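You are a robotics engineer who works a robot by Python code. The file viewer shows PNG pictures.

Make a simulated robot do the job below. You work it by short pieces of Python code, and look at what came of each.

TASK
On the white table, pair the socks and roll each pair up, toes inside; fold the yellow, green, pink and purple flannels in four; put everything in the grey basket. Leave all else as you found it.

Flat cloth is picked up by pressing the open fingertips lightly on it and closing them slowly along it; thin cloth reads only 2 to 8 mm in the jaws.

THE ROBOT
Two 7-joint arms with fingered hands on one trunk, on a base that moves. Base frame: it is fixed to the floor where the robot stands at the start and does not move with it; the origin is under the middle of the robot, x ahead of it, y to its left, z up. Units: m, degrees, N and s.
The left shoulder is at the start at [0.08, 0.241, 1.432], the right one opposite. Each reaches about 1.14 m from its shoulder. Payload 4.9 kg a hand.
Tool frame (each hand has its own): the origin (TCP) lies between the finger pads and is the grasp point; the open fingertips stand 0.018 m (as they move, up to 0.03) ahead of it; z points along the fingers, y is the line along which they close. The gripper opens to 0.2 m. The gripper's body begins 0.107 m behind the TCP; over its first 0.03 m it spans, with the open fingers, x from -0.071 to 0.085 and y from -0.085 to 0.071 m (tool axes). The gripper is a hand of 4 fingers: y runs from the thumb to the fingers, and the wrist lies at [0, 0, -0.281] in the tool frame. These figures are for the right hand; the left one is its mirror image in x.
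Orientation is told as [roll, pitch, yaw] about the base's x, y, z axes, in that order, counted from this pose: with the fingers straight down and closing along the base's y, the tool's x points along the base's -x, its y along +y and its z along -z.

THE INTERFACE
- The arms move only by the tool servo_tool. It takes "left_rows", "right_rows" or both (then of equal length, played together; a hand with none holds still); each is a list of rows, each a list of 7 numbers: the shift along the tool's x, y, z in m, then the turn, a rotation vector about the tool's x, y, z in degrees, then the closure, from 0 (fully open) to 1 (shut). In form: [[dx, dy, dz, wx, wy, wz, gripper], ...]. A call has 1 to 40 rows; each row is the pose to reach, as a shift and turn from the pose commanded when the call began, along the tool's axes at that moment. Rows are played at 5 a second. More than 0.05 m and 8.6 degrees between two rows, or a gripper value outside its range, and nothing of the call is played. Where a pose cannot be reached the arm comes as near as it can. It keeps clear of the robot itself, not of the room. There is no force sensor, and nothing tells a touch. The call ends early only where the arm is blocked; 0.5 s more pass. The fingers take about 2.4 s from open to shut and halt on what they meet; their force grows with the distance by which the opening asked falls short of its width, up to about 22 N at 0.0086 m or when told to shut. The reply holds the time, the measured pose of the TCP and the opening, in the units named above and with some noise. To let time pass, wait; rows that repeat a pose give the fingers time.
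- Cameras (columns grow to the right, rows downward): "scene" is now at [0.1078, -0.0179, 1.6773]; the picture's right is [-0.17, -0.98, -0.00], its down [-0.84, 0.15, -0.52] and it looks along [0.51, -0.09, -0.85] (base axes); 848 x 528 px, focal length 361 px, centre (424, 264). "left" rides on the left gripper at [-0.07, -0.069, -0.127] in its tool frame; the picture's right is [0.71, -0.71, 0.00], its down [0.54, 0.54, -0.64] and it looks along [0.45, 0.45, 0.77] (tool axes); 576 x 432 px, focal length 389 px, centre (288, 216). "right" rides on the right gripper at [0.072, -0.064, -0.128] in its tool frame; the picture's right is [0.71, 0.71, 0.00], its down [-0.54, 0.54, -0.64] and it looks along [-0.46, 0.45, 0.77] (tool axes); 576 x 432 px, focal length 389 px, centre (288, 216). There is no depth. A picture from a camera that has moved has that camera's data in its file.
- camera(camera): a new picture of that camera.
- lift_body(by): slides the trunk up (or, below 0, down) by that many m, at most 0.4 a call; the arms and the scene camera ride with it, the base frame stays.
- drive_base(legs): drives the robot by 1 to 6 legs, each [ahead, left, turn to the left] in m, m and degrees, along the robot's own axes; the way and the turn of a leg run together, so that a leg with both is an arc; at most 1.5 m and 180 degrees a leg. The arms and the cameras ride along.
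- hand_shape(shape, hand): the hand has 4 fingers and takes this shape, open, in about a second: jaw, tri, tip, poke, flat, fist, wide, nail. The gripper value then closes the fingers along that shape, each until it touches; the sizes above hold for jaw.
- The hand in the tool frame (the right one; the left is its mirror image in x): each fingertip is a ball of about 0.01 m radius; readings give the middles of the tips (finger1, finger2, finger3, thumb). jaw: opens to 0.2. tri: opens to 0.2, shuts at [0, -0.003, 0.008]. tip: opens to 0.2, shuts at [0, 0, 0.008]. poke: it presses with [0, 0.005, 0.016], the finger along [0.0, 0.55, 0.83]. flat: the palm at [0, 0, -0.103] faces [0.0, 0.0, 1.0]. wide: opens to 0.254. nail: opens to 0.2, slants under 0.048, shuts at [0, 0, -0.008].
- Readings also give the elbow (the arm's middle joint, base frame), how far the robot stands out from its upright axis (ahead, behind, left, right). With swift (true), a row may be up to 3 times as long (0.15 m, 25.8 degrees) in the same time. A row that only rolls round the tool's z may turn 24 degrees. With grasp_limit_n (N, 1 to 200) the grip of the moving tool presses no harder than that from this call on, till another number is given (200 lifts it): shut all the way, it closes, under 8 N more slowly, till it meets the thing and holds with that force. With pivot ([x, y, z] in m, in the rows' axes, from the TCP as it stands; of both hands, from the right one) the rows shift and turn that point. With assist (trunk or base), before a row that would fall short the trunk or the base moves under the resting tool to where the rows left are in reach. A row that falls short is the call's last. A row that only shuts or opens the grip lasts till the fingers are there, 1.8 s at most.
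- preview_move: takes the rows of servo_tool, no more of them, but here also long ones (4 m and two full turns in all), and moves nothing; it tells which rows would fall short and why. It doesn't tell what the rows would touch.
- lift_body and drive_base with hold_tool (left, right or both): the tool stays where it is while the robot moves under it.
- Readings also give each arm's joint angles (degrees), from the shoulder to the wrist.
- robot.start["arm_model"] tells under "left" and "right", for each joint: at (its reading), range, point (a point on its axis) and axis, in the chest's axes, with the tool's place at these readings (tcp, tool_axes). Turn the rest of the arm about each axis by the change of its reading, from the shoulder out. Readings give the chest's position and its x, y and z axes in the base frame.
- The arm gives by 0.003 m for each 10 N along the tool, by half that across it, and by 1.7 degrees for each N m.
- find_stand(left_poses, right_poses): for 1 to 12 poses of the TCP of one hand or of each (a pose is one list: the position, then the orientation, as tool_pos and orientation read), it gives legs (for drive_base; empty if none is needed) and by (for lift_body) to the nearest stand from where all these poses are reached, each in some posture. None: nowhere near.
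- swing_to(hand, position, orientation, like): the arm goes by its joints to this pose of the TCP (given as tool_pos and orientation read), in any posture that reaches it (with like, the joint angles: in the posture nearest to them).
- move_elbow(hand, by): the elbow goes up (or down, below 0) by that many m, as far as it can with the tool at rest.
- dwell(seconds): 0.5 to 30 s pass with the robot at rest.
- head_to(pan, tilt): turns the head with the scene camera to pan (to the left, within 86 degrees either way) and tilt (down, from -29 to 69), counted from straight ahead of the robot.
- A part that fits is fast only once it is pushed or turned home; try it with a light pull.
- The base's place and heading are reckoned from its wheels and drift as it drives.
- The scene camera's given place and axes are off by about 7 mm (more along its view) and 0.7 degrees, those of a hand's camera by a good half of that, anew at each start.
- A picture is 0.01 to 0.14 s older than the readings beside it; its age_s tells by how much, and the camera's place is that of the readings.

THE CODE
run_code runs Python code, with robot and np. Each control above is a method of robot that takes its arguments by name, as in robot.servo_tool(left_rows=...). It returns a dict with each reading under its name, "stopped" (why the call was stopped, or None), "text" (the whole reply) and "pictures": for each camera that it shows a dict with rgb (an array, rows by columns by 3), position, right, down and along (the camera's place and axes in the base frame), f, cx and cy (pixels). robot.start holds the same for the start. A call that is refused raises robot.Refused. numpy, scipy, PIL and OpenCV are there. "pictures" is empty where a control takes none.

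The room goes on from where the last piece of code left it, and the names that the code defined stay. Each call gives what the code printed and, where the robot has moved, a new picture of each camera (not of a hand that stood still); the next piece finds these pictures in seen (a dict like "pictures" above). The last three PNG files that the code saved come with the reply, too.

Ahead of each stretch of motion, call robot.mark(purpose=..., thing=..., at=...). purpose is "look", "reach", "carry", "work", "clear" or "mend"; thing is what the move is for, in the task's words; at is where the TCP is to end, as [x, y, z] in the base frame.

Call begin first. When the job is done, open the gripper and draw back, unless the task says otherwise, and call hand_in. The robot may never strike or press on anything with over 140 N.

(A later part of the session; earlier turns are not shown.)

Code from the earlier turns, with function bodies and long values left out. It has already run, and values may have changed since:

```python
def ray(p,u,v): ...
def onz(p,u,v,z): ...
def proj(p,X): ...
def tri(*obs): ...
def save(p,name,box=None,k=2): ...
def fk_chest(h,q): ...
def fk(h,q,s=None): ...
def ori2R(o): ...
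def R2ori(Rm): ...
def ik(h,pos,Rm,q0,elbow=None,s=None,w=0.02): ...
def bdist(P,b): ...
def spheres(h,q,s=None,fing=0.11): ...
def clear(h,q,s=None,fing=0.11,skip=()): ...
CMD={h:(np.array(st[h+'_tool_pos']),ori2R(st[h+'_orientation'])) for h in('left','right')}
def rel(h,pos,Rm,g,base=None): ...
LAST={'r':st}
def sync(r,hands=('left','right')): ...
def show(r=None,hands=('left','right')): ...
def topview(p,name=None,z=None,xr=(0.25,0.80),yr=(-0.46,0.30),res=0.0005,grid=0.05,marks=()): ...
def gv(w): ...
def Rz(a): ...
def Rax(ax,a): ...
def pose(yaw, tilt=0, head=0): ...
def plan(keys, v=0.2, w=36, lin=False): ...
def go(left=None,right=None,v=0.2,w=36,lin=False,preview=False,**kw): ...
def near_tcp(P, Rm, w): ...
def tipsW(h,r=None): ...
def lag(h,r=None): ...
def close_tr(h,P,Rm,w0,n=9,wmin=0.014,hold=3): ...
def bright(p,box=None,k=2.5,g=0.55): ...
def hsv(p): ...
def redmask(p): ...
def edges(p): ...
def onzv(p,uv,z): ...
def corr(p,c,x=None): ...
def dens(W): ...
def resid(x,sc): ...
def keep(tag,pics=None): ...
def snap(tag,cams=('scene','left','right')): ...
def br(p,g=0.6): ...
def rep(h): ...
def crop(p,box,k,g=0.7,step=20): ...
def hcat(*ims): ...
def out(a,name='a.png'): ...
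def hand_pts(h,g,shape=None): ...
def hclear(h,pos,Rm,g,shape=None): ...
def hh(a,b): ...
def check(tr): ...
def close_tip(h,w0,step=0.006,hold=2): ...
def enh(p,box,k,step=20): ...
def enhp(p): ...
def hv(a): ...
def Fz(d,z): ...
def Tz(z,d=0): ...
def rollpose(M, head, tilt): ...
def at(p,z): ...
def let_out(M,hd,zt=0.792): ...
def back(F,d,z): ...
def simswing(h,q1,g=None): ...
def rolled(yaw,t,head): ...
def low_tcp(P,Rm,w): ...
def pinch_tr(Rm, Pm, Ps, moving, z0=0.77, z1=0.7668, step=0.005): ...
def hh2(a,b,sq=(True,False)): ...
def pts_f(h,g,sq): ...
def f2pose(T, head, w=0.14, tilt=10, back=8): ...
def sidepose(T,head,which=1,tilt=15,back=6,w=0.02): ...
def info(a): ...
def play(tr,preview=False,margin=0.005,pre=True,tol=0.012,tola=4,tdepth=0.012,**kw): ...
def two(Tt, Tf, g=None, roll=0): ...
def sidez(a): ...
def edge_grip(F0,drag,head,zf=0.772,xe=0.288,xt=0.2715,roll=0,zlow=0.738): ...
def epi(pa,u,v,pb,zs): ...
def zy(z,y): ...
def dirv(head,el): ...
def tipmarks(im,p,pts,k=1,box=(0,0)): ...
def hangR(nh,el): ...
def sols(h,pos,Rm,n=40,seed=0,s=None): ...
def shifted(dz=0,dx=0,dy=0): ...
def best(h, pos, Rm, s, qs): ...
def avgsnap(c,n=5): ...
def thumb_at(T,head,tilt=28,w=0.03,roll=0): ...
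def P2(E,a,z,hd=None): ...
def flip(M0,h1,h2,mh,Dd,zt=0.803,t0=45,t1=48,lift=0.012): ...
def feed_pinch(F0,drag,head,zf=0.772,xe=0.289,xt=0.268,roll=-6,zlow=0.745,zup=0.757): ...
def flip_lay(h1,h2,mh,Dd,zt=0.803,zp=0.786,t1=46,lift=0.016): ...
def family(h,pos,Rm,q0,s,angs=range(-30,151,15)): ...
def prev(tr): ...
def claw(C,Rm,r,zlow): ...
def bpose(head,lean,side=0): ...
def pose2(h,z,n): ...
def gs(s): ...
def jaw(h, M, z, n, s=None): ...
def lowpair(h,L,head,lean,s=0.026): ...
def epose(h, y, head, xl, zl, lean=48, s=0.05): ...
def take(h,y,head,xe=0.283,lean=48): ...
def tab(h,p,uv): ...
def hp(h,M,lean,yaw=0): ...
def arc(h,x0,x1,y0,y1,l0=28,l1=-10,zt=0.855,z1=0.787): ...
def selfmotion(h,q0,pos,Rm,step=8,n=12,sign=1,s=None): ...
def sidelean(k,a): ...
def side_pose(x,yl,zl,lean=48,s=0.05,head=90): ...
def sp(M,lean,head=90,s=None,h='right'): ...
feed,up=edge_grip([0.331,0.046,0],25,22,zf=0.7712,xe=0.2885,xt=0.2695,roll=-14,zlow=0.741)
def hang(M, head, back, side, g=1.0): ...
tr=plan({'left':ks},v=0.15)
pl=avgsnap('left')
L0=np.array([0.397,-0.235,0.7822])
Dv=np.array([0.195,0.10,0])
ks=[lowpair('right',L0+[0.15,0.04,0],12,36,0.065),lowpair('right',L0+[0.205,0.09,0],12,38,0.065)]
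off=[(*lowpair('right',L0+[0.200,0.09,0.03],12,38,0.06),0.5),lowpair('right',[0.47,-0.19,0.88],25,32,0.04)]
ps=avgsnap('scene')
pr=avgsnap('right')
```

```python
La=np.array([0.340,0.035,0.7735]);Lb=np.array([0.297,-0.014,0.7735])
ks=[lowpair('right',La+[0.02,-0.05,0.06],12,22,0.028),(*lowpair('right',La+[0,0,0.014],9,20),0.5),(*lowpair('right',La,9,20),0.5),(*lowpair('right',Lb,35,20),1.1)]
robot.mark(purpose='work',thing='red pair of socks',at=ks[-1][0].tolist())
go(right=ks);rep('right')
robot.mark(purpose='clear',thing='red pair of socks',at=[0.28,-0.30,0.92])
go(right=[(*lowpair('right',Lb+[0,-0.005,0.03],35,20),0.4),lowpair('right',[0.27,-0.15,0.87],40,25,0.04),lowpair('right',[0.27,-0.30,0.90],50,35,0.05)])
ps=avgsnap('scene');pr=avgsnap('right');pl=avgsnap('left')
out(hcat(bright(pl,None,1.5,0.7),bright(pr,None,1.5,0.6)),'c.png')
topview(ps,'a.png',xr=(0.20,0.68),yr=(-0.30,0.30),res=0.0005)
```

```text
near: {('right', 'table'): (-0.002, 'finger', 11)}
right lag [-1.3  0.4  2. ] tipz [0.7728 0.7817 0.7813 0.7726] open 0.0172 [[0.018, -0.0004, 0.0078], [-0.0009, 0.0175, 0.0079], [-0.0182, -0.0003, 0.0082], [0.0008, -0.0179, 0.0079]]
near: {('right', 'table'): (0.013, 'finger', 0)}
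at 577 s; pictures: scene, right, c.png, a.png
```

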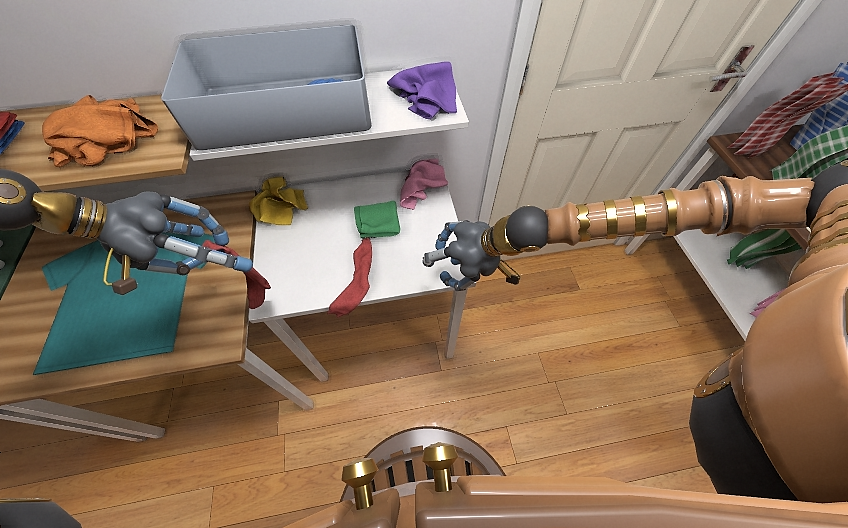

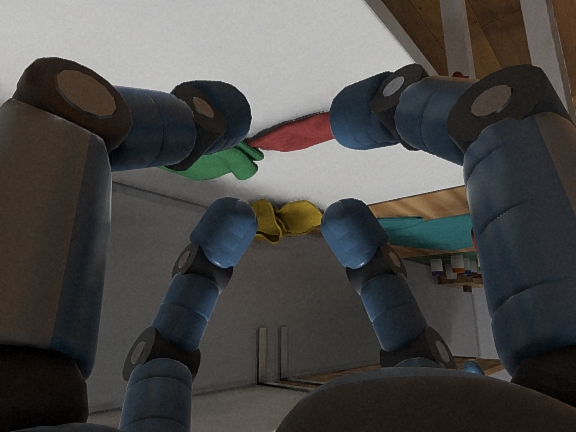

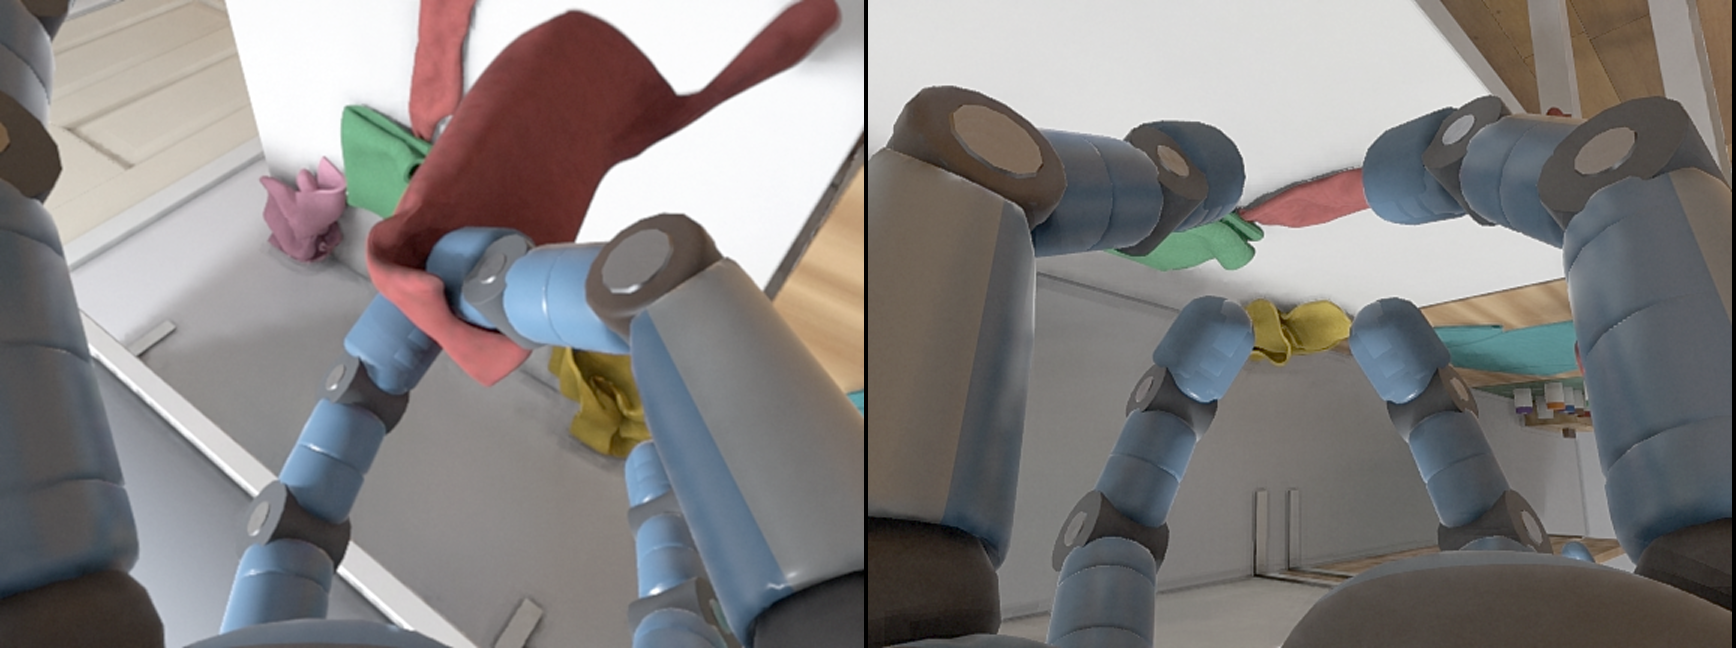

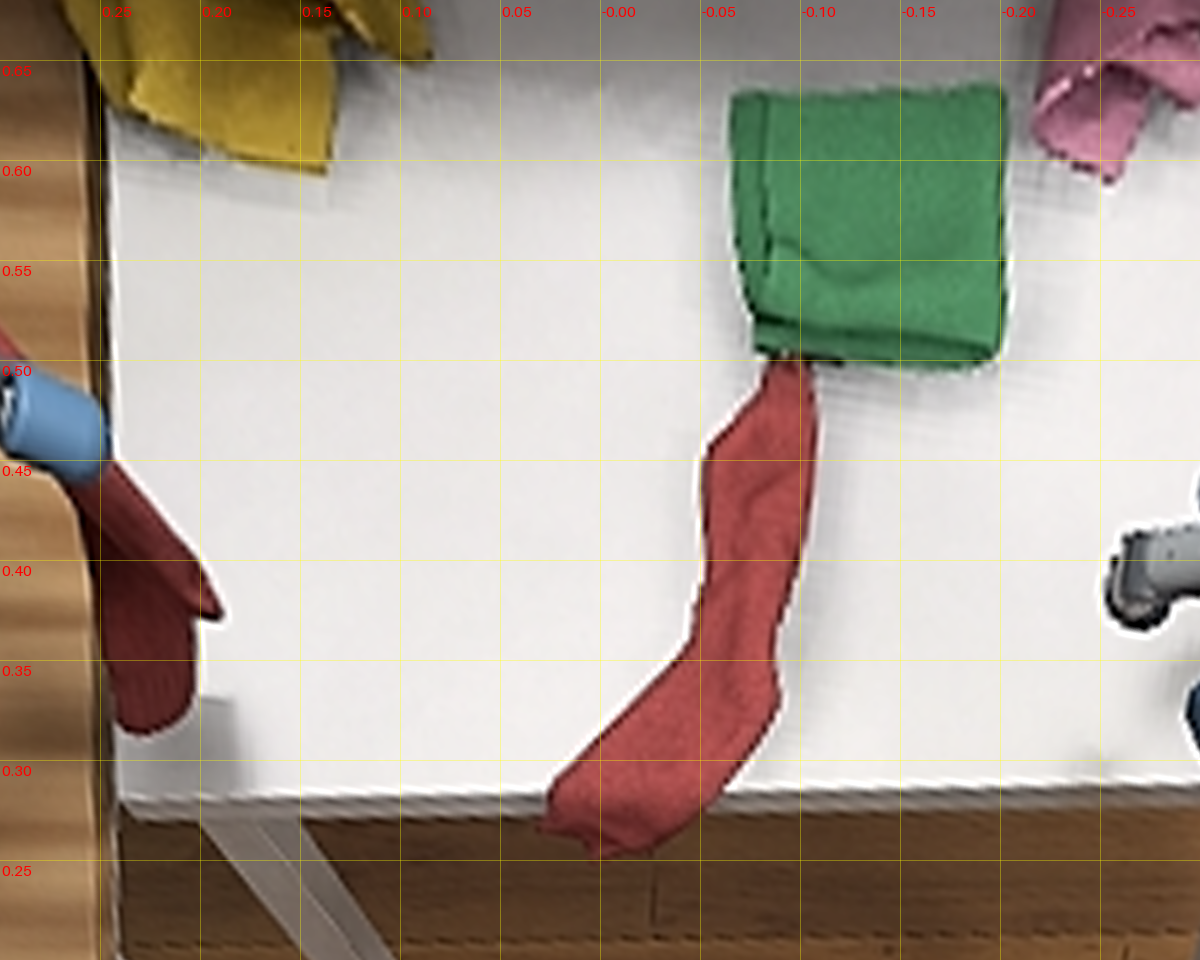

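```python
out(hcat(crop(ps,(190,225,300,325),8,0.6,10),crop(pl,(340,0,576,210),3.8,0.7,20)),'c.png')
T=tipsW('left');print((T[1]+T[3])/2,pl['position'])
```

```text
[0.2894 0.1696 1.0858] [0.17   0.2404 1.1762]
at 577 s; pictures: c.png
```

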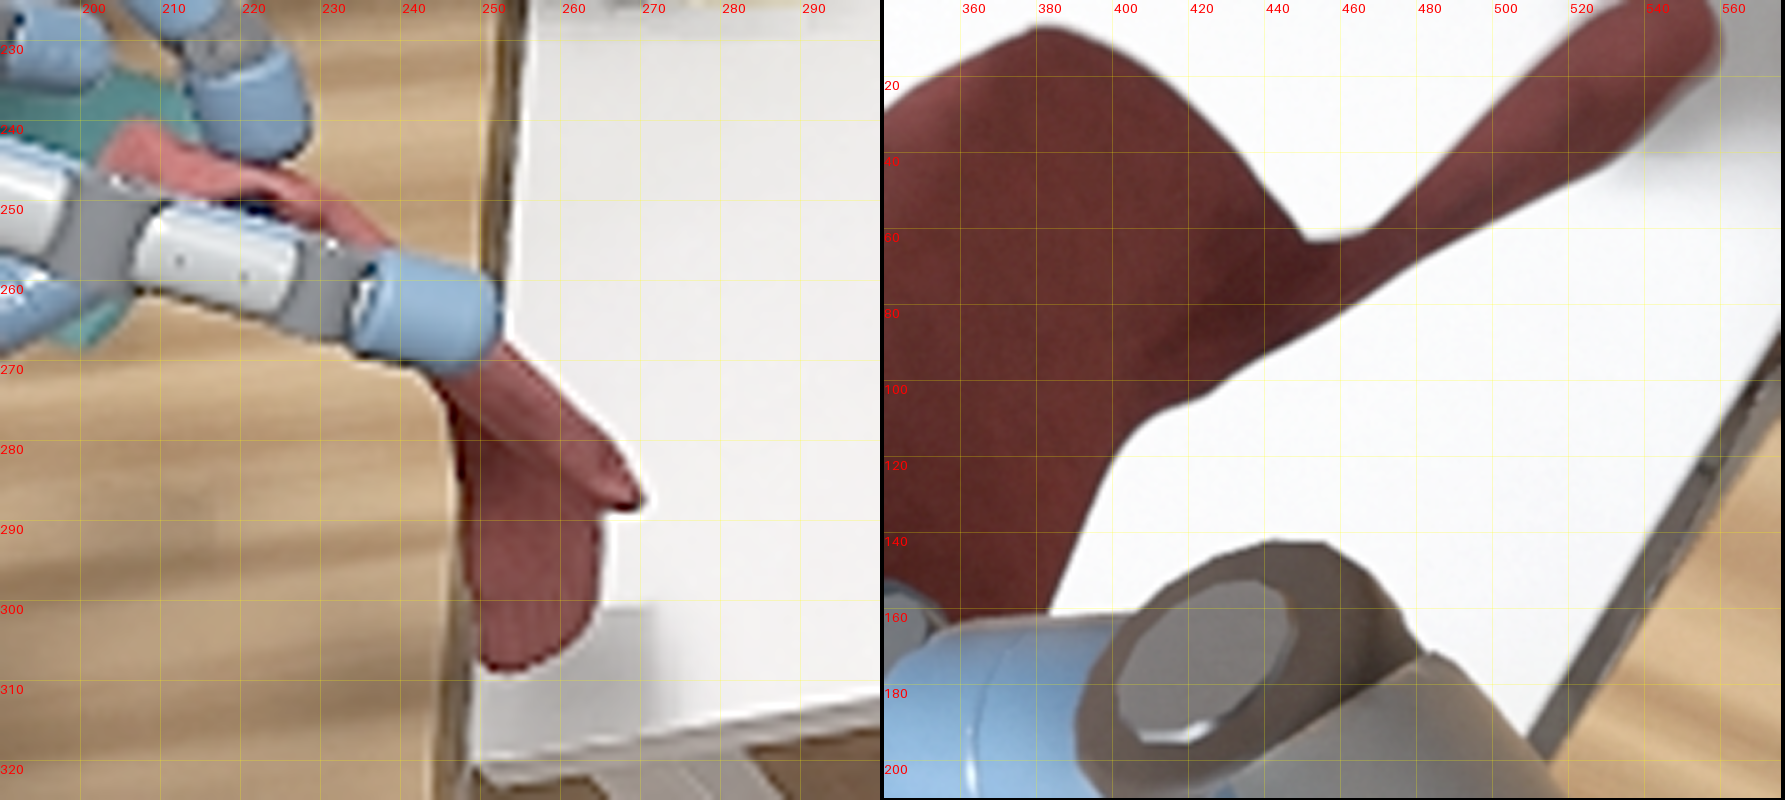

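```python
print('cuff',tri((ps,257,306),(pl,552,3)),'heel',tri((ps,270,287.5),(pl,382,6)),'ankle',tri((ps,256,283),(pl,455,72)))
s=LAST['r']
for H in(-45,-60,-75):
  for back,side in((32,24),(40,15),(25,15),(25,5)):
    k=hang([0.46,-0.085,1.04],H,back,side);c=hclear('left',k[0],k[1],1.0)
    print(H,back,side,c['shelf'],c['bF'],best('left',k[0],k[1],s,[40,60,-100,80,70,-50,0]))
```

```text
cuff (array([0.2905, 0.2024, 0.8155]), [0.0032, 0.0032]) heel (array([0.2722, 0.1249, 0.934 ]), [0.0001, 0.0001]) ankle (array([0.3146, 0.1737, 0.8979]), [0.0015, 0.0015])
-45 32 24 (0.004, 'side') (0.014, 'palm') (53, 75, [44, 69, -89, 88, 97, -62, -15])
-45 40 15 (0.009, 'side') (0.026, 'side') (48, 75, [50, 68, -93, 99, 83, -51, -6])
-45 25 15 (-0.001, 'side') (0.012, 'side') (48, 75, [41, 71, -88, 92, 85, -67, -1])
-45 25 5 (-0.008, 'side') (0.008, 'side') (47, 75, [41, 71, -89, 99, 71, -68, 11])
-60 32 24 (-0.018, 'palm') (-0.014, 'palm') (44, 75, [38, 70, -87, 78, 105, -71, -34])
-60 40 15 (-0.003, 'side') (0.01, 'side') (56, 75, [46, 68, -90, 90, 98, -58, -30])
-60 25 15 (-0.013, 'side') (-0.004, 'side') (43, 75, [38, 71, -87, 85, 93, -72, -20])
-60 25 5 (-0.014, 'side') (-0.004, 'side') (46, 75, [40, 71, -88, 94, 80, -69, -10])
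-75 32 24 (-0.023, 'palm') (-0.034, 'wrist') (33, 75, [31, 71, -84, 66, 109, -82, -51])
-75 40 15 (-0.017, 'palm') (-0.014, 'palm') (46, 75, [40, 69, -87, 79, 107, -69, -50])
-75 25 15 (-0.014, 'side') (-0.021, 'palm') (36, 75, [34, 72, -85, 77, 98, -79, -38])
-75 25 5 (-0.014, 'side') (-0.014, 'side') (42, 75, [38, 72, -87, 88, 87, -73, -29])
at 577 s; pictures: none, as the robot has not moved
```

```python
for H in(-50,-65):
  for back,side in((55,15),(65,15),(65,25),(72,15)):
    k=hang([0.465,-0.09,1.045],H,back,side);c=hclear('left',k[0],k[1],1.0)
    print(H,back,side,k[1][:,2].round(2),c['shelf'],c['bF'],best('left',k[0],k[1],s,[40,60,-100,80,70,-50,0]),prev(plan({'left':[hang([0.37,0.05,1.07],(H-35)/2,(back+32)/2,20),k]})))
```

```text
-50 55 15 [ 0.31 -0.77 -0.55] (0.013, 'side') (0.029, 'side') (49, 75, [54, 65, -96, 98, 96, -38, -29]) ['every row is in reach']
-50 65 15 [ 0.36 -0.84 -0.41] (0.022, 'side') (0.038, 'side') (50, 45, [57, 41, -78, 97, 86, -53, -42]) ['every row is in reach']
-50 65 25 [ 0.2  -0.9  -0.38] (0.019, 'palm') (0.031, 'palm') (54, 60, [53, 52, -85, 87, 110, -51, -56]) ['every row is in reach']
-50 72 15 [ 0.39 -0.87 -0.3 ] (0.029, 'side') (0.045, 'side') (52, 30, [54, 29, -65, 95, 84, -59, -53]) ['every row is in reach']
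-65 55 15 [ 0.1  -0.83 -0.55] (-0.001, 'side') (0.008, 'palm') (54, 60, [48, 56, -80, 86, 101, -61, -50]) ['every row is in reach']
-65 65 15 [ 0.14 -0.9  -0.41] (0.006, 'palm') (0.018, 'palm') (53, 60, [51, 53, -83, 84, 111, -56, -62]) ['every row is in reach']
-65 65 25 [-0.04 -0.92 -0.38] (-0.012, 'palm') (0.005, 'palm') (45, 60, [44, 55, -78, 73, 119, -68, -70]) ['every row is in reach']
-65 72 15 [ 0.15 -0.94 -0.3 ] (0.014, 'palm') (0.028, 'palm') (51, 45, [49, 43, -70, 82, 106, -64, -68]) ['every row is in reach']
at 577 s; pictures: scene
```

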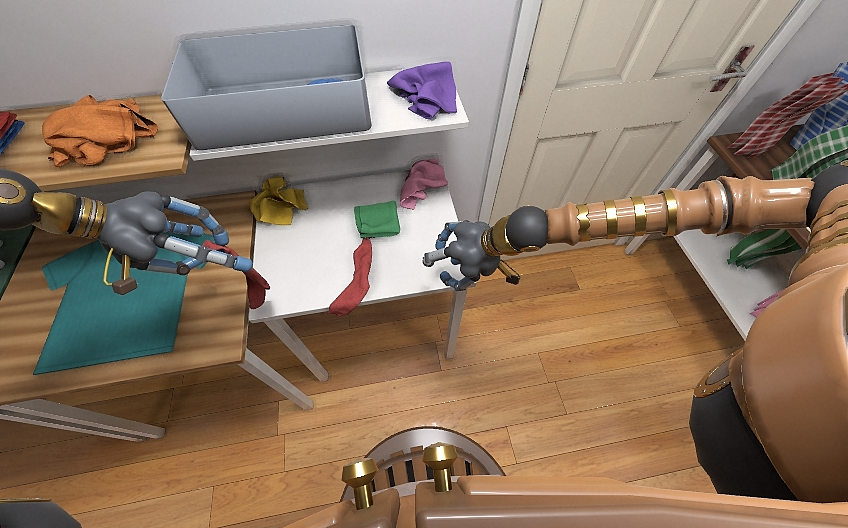

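```python
ks=[hang([0.37,0.05,1.07],-44,50,21),hang([0.465,-0.085,1.047],-52,66,18)]
robot.mark(purpose='carry',thing='red pair of socks',at=ks[-1][0].tolist())
go(left=ks+[(None,None,None,0.8)],v=0.15);print(LAST['r']['left_joint angles'])
ps=avgsnap('scene');pr=avgsnap('right');pl=avgsnap('left')
out(hcat(crop(pl,(0,0,576,432),1.5,0.7,40),crop(pr,(0,0,576,432),1.5,0.5,40)),'c.png')
out(crop(ps,(300,150,430,320),6,0.7,10),'a.png')
```

```text
near: {('left', 'shelf'): (0.02, 'side', 8)}
[57.3, 63.0, -98.8, 93.9, 120.1, -34.3, -58.5]
at 582 s; pictures: scene, left, c.png, a.png
```

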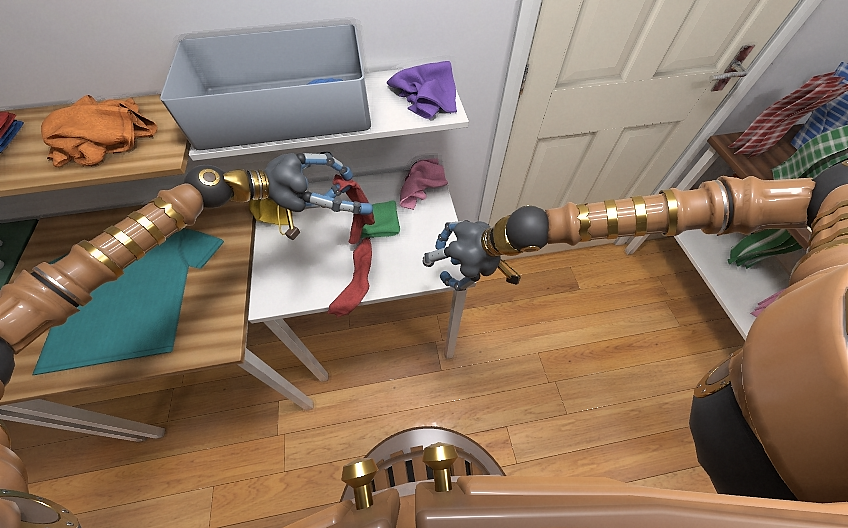

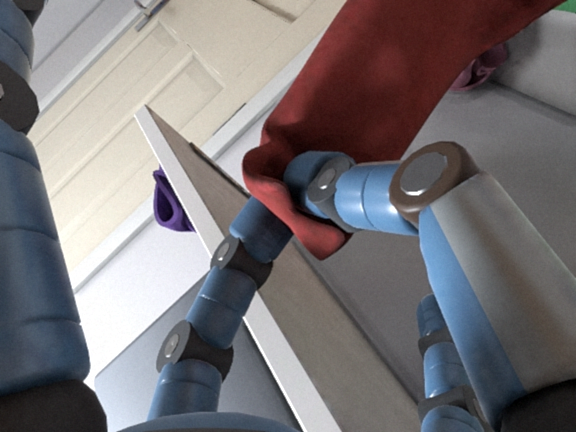

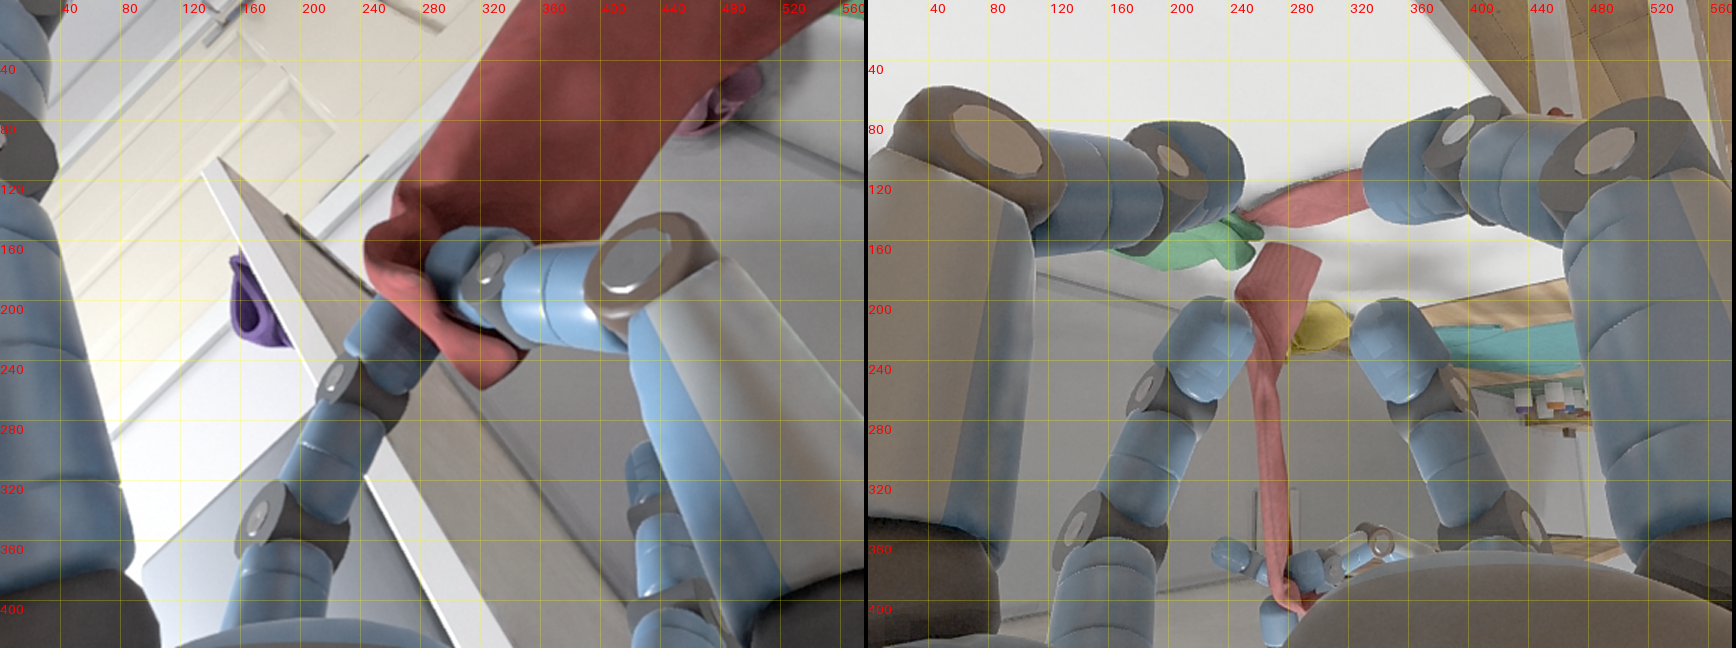

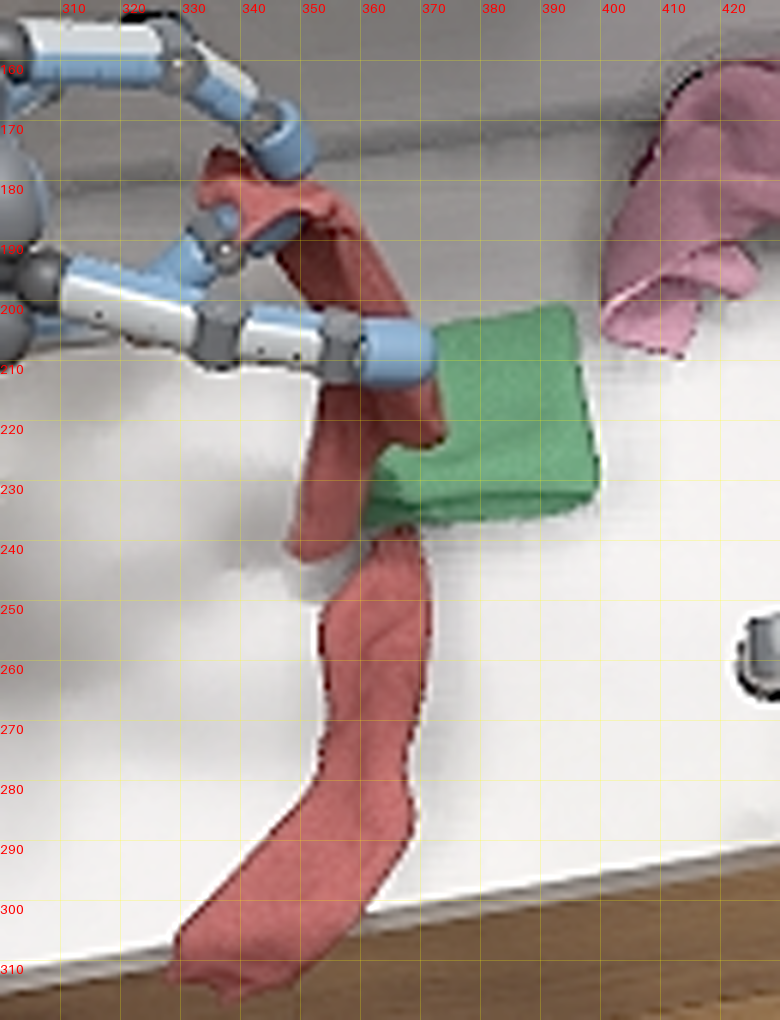

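```python
print(pr['position'])
for a in((348,241),(353,243),(359,238)):
    for b in((265,162),(301,172)):
        print(a,b,[np.round(x,3) for x in tri((ps,*a),(pr,*b))])
print('heel',tri((ps,374,223),(pr,244,195)))
out(crop(pr,(220,140,330,280),7,0.5,10),'a.png')
```

```text
[ 0.1837 -0.4074  0.9727]
(348, 241) (265, 162) [array([ 0.515, -0.043,  0.763]), array([0.012, 0.012])]
(348, 241) (301, 172) [array([ 0.471, -0.042,  0.797]), array([0.004, 0.004])]
(353, 243) (265, 162) [array([ 0.498, -0.059,  0.772]), array([0.013, 0.013])]
(353, 243) (301, 172) [array([ 0.458, -0.057,  0.804]), array([0.003, 0.003])]
(359, 238) (265, 162) [array([ 0.494, -0.076,  0.784]), array([0.003, 0.003])]
(359, 238) (301, 172) [array([ 0.453, -0.075,  0.816]), array([0.012, 0.012])]
heel (array([ 0.4862, -0.1258,  0.8454]), [0.0046, 0.0046])
at 582 s; pictures: a.png
```

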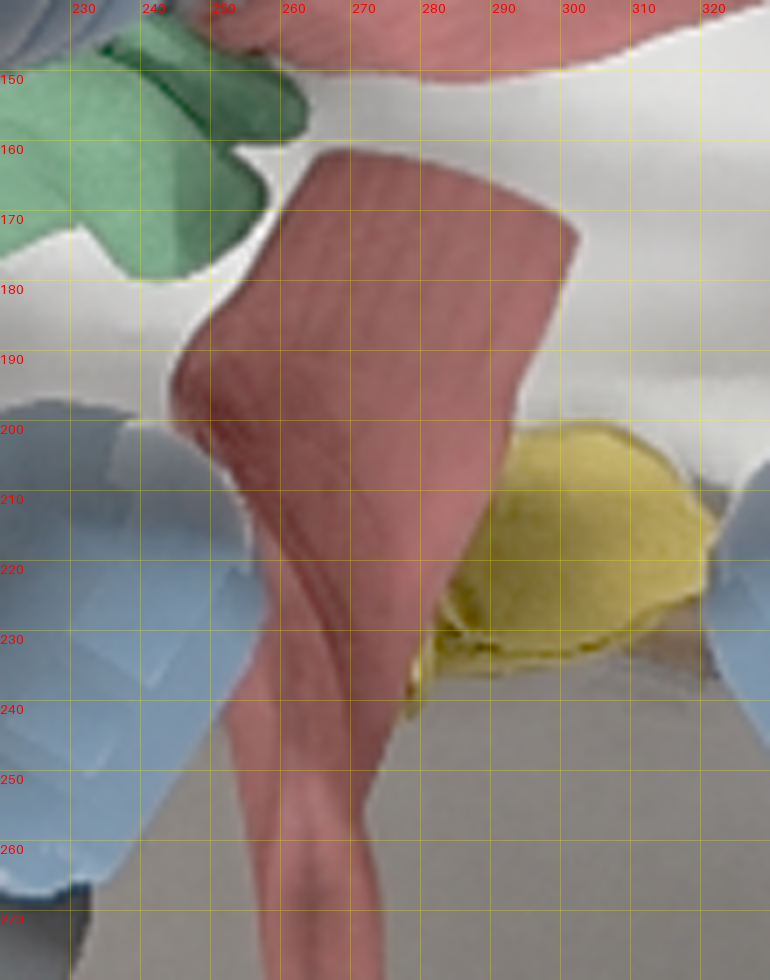

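```python
ks=[(*hang([0.464,-0.106,1.024],-53,66,18),0.6),hang([0.413,-0.104,0.99],-53,62,16),hang([0.352,-0.082,0.93],-50,56,12),hang([0.308,-0.045,0.872],-47,52,6)]
R_=[(CMD['right'][0]+[0,-0.02*i,0],None,None) for i in range(1,5)]
robot.mark(purpose='work',thing='red pair of socks',at=ks[-1][0].tolist())
go(left=ks,right=R_,v=0.1);print(LAST['r']['left_joint angles'])
ps=avgsnap('scene');pr=avgsnap('right');pl=avgsnap('left')
out(hcat(crop(pl,(0,0,576,432),1.5,0.7,40),crop(pr,(0,0,576,432),1.5,0.5,40)),'c.png')
topview(ps,'a.png',xr=(0.20,0.60),yr=(-0.25,0.15),res=0.0004,marks=tipsW('left')[[1,3]])
```

```text
[46.8, 86.1, -146.2, 113.3, 132.5, 23.9, -52.7]
at 587 s; pictures: scene, right, left, c.png, a.png
```

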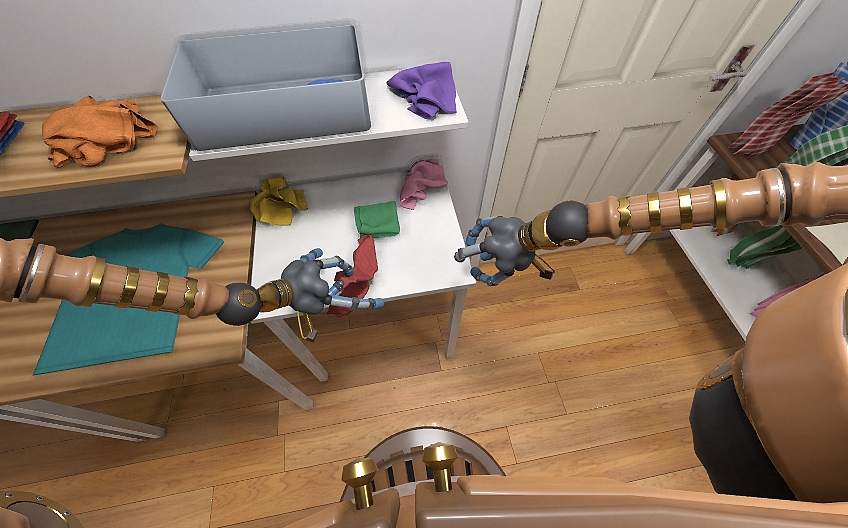

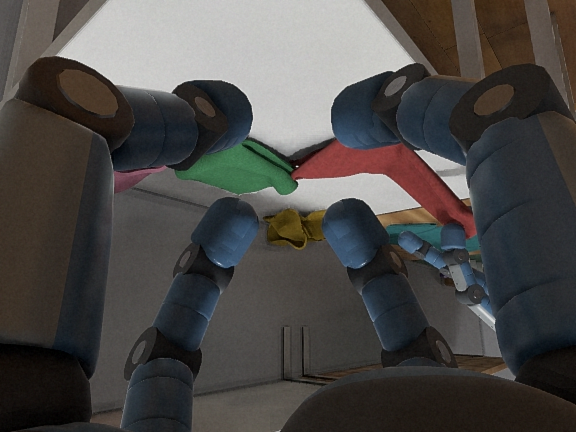

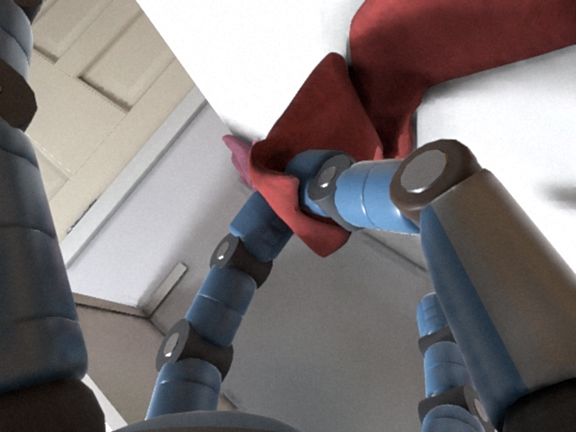

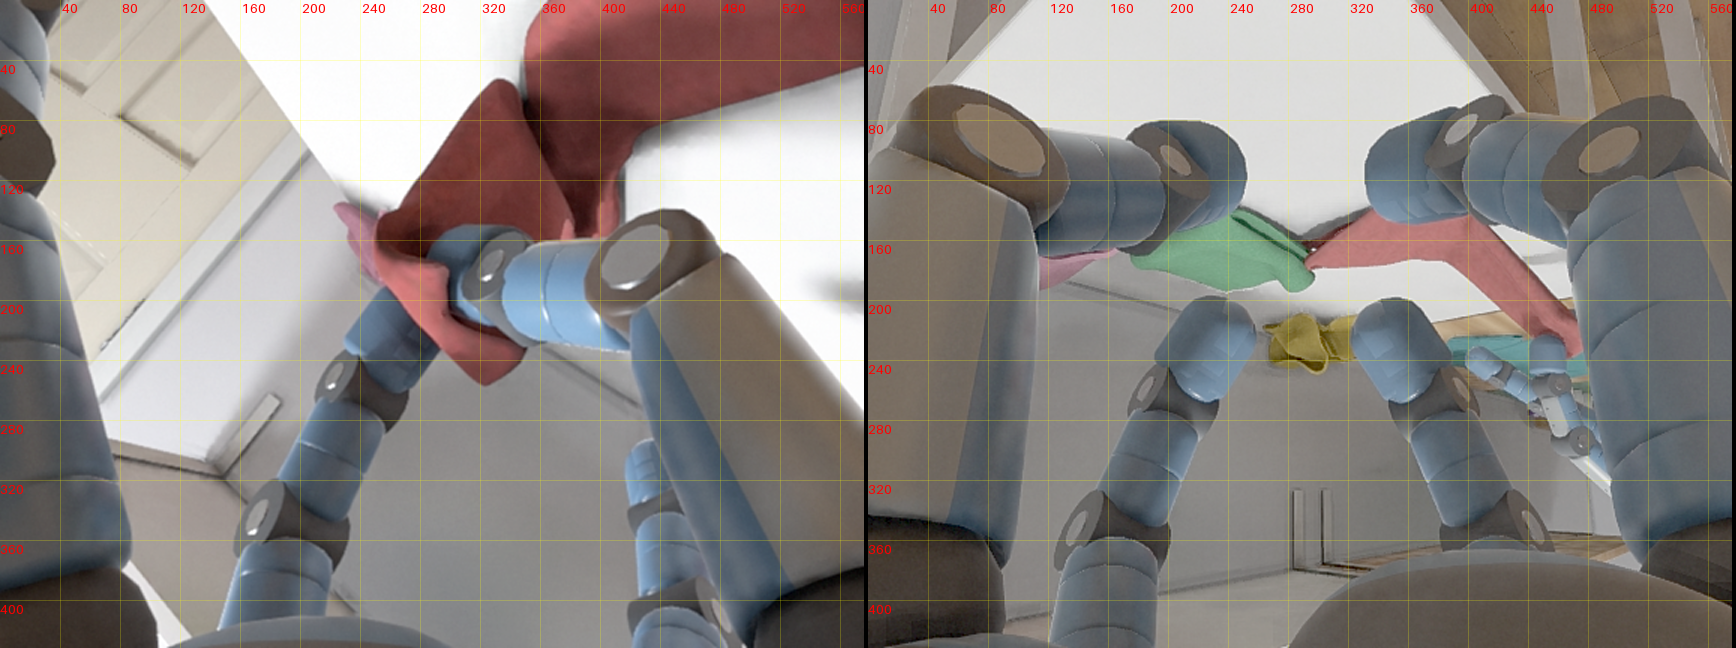

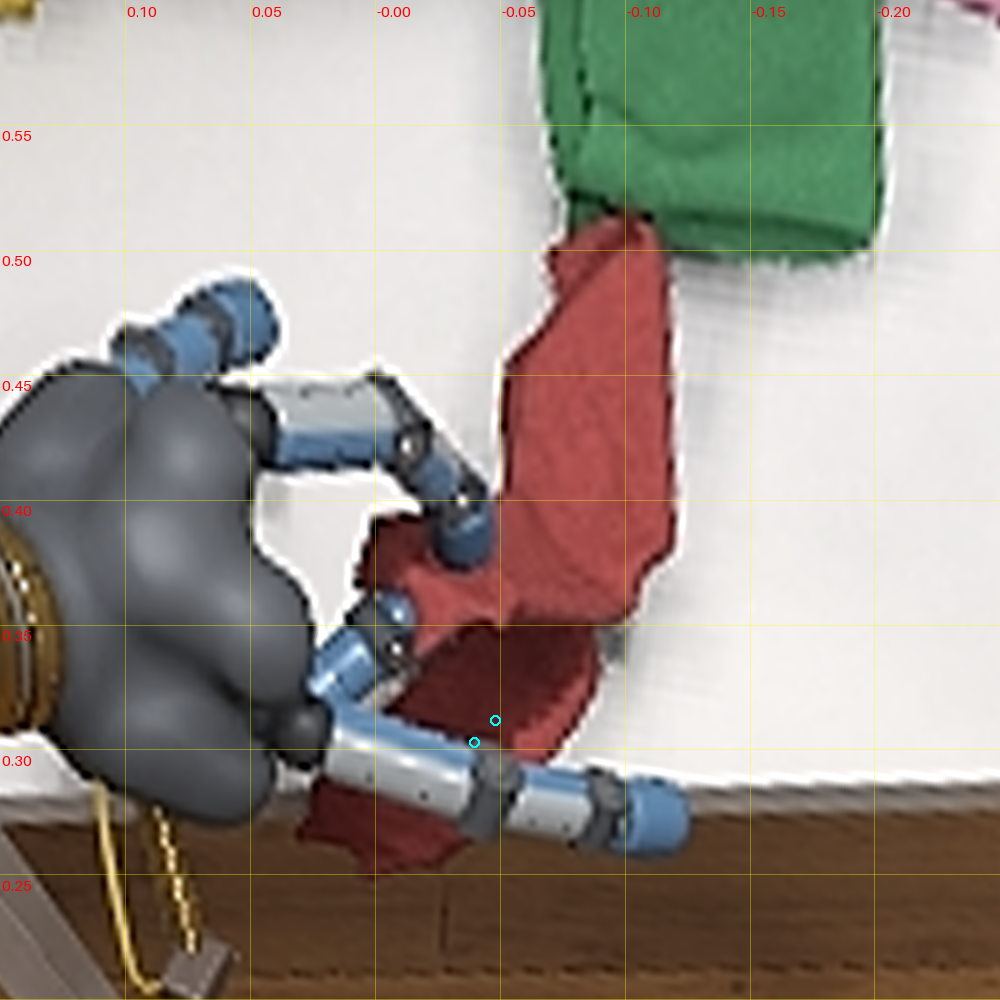

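```python
for H,b in((-45,50),(-50,40),(-55,35),(-60,35)):
    ks=[hang([0.285,-0.018,0.83],H-4,b+4,2),hang([0.272,0.003,0.792],H,b,-3)]
    print(H,b,prev(plan({'left':ks},v=0.08)),check(plan({'left':ks})))
```

```text
-45 50 ['every row is in reach'] {('left', 'table'): (0.014, 'finger', 3)}
-50 40 ['every row is in reach'] {('left', 'table'): (0.015, 'finger', 3)}
-55 35 ['left hand would fall short: row 6, 7 (row 6: joint 3, 5 at i ... (row 6: joint 3, 5 at its end (1 is at the shoulder); short by 0.016 m and 4.0 degrees; another posture of the'] {('left', 'table'): (0.016, 'finger', 4)}
-60 35 ['left hand would fall short: row 6, 7 (row 6: joint 3, 5 at i ... (row 6: joint 3, 5 at its end (1 is at the shoulder); short by 0.009 m and 3.0 degrees; another posture of the'] {('left', 'table'): (0.015, 'finger', 4)}
at 587 s; pictures: scene
```

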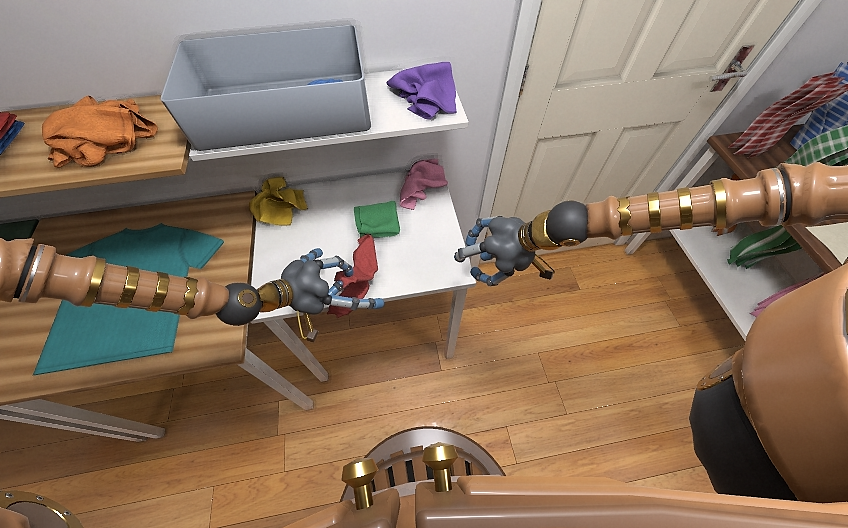

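```python
ks=[hang([0.287,-0.02,0.83],-48,52,2),hang([0.275,0.0,0.790],-45,50,-3)]
robot.mark(purpose='work',thing='red pair of socks',at=ks[-1][0].tolist())
go(left=ks,v=0.08);print(LAST['r']['left_joint angles'])
ps=avgsnap('scene');pr=avgsnap('right');pl=avgsnap('left')
out(hcat(crop(pl,(0,0,576,432),1.5,0.7,40),crop(pr,(0,0,576,432),1.5,0.5,40)),'c.png')
topview(ps,'a.png',xr=(0.20,0.60),yr=(-0.25,0.15),res=0.0004,marks=tipsW('left')[[1,3]])
```

```text
near: {('left', 'table'): (0.011, 'finger', 6)}
[59.4, 71.6, -146.8, 110.8, 145.4, 29.5, -81.2]
at 590 s; pictures: scene, left, c.png, a.png
```

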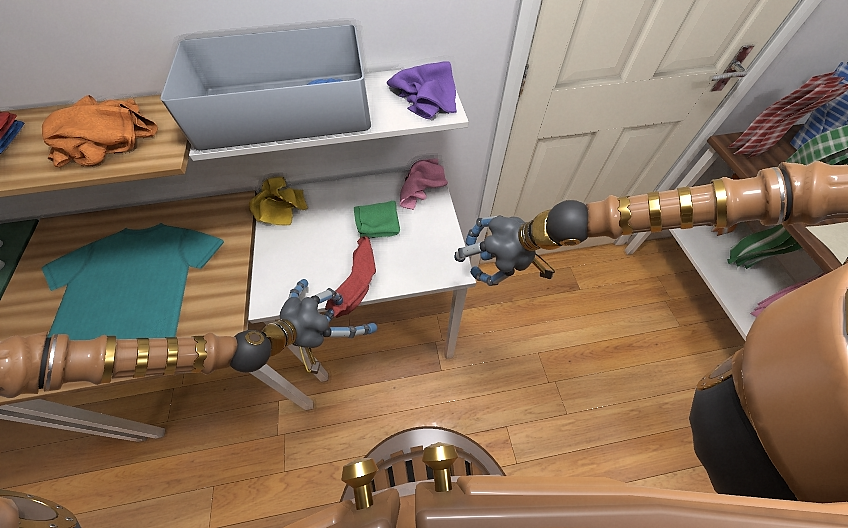

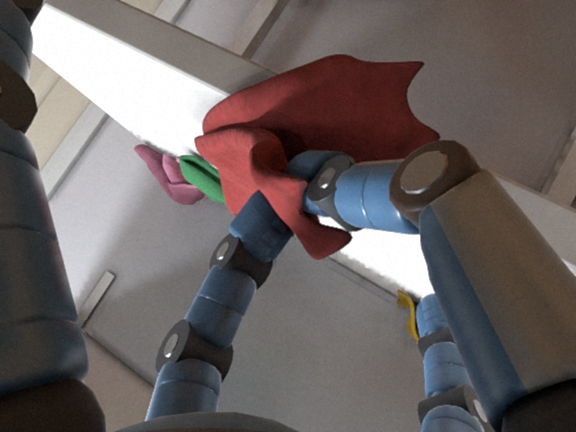

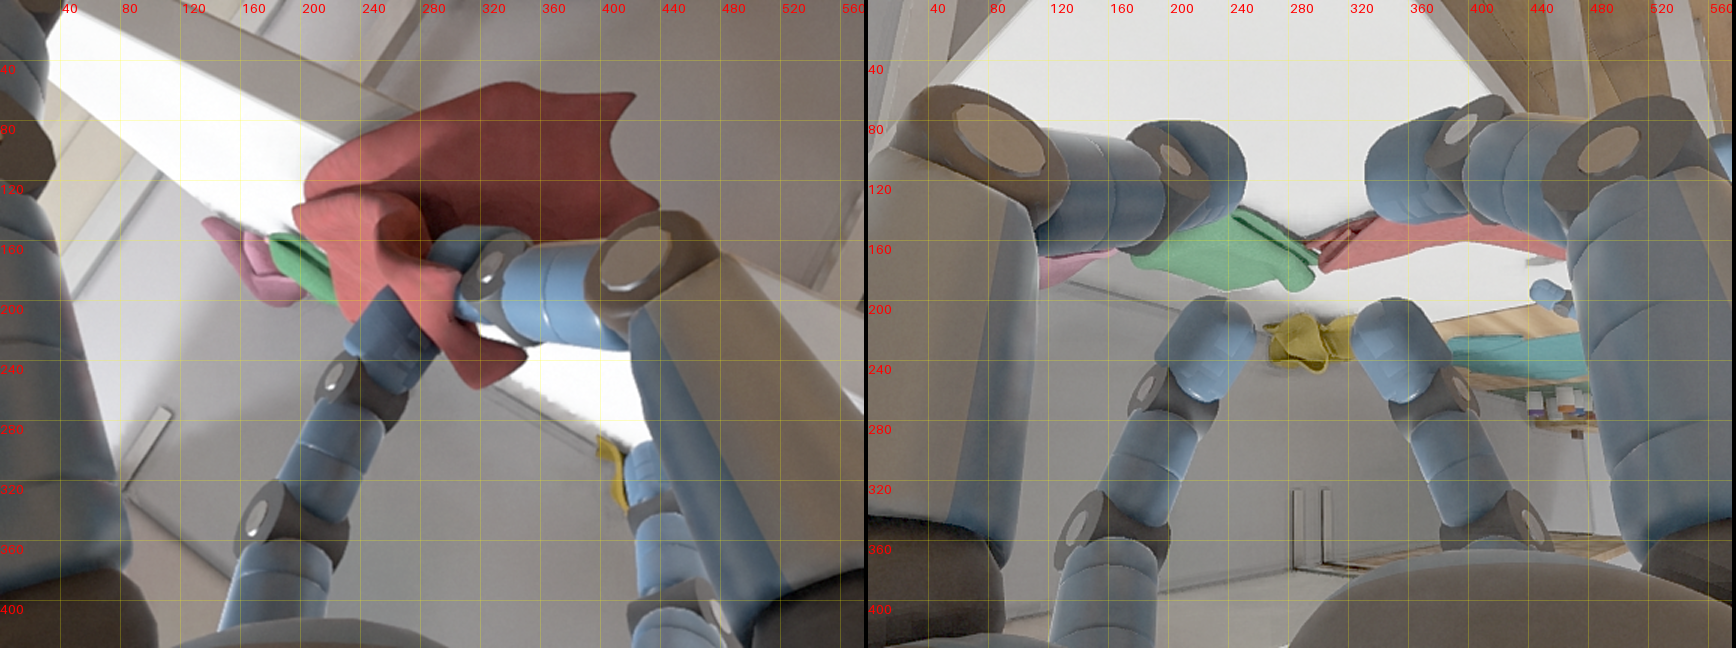

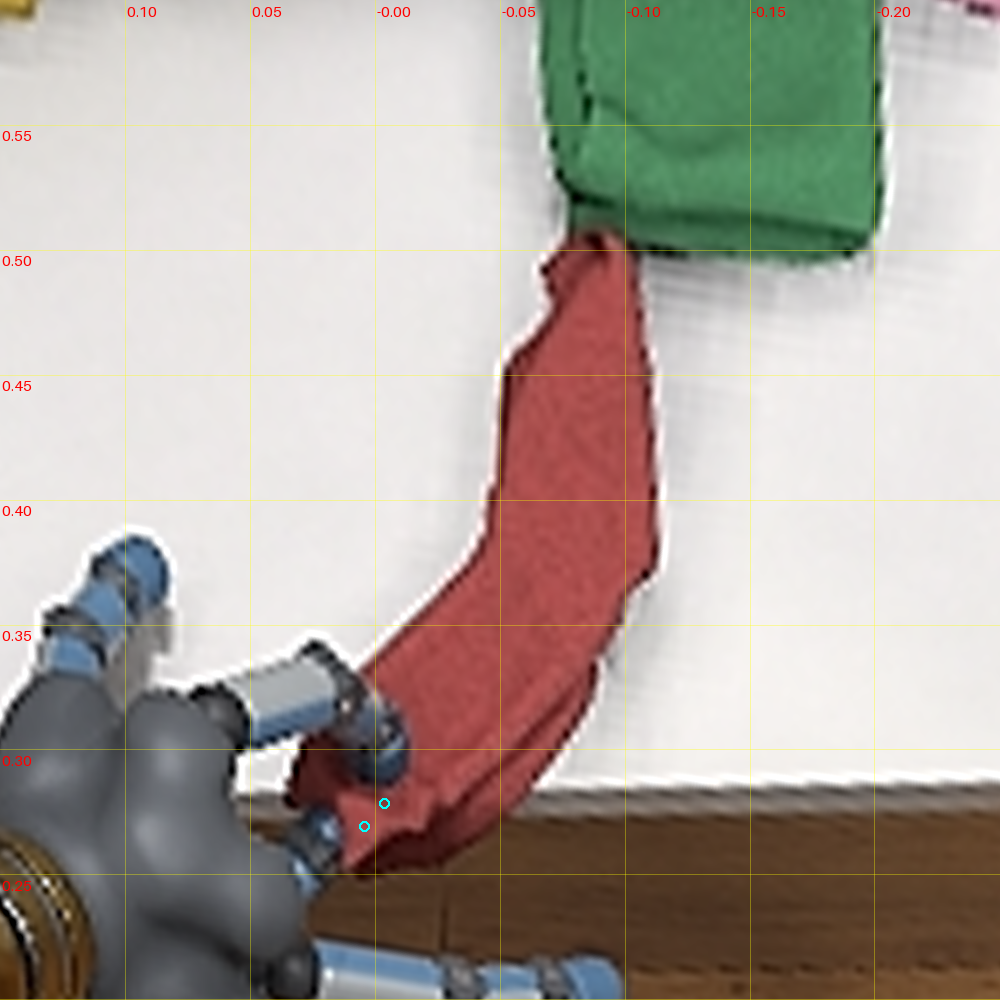

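```python
def onx(p,u,v,x):
    o,d=ray(p,u,v);return o+d*(x-o[0])/d[0]
def sc_uv(X): return tuple(proj(ps,np.array(X)))
for nm,uvl,S in(('near tip',(423,62),[0.251,0.003,0.7627]),('far tip',(440,137),[0.266,0.031,0.7627]),('notch',(408,92),[0.263,0.011,0.7627]),('near shoulder',(340,55),[0.256,-0.025,0.7627])):
    print(nm,tri((ps,*sc_uv(S)),(pl,*uvl)))
print('table edge',[onz(pl,u,v,0.7627).round(3) for u,v in((60,15),(150,57),(225,93))])
```

```text
near tip (array([0.2788, 0.0162, 0.7067]), [0.0032, 0.0032])
far tip (array([0.2795, 0.0394, 0.7366]), [0.0028, 0.0028])
notch (array([0.2826, 0.0192, 0.7224]), [0.0005, 0.0005])
near shoulder (array([ 0.2767, -0.0172,  0.7215]), [0.0017, 0.0017])
table edge [array([ 0.286, -0.18 ,  0.763]), array([ 0.282, -0.106,  0.763]), array([ 0.28 , -0.057,  0.763])]
at 590 s; pictures: none, as the robot has not moved
```

```python
ks=[(*hang([0.258,0.007,0.781],-45,52,-4),0.6),(*hang([0.252,0.012,0.778],-45,52,-4,gv(0.035)),0.6),(*hang([0.222,0.042,0.785],-45,52,-4,gv(0.05)),0.6),(*hang([0.20,0.05,0.85],-45,52,-2,gv(0.05)),0.6)]
print(prev(plan({'left':ks})))
robot.mark(purpose='work',thing='red pair of socks',at=ks[0][0].tolist())
go(left=ks[:1])
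robot.mark(purpose='clear',thing='red pair of socks',at=ks[-1][0].tolist())
go(left=ks[1:]);print(LAST['r']['left_joint angles'])
ps=avgsnap('scene');pl=avgsnap('left')
out(crop(pl,(0,0,576,432),2,0.7,40),'c.png')
topview(ps,'a.png',xr=(0.20,0.60),yr=(-0.25,0.15),res=0.0004)
```

```text
['every row is in reach']
near: {('left', 'table'): (0.012, 'finger', 0)}
near: {('left', 'table'): (0.011, 'side', 1)}
[83.8, 71.8, -146.8, 123.3, 157.7, 20.4, -110.0]
at 594 s; pictures: scene, left, c.png, a.png
```

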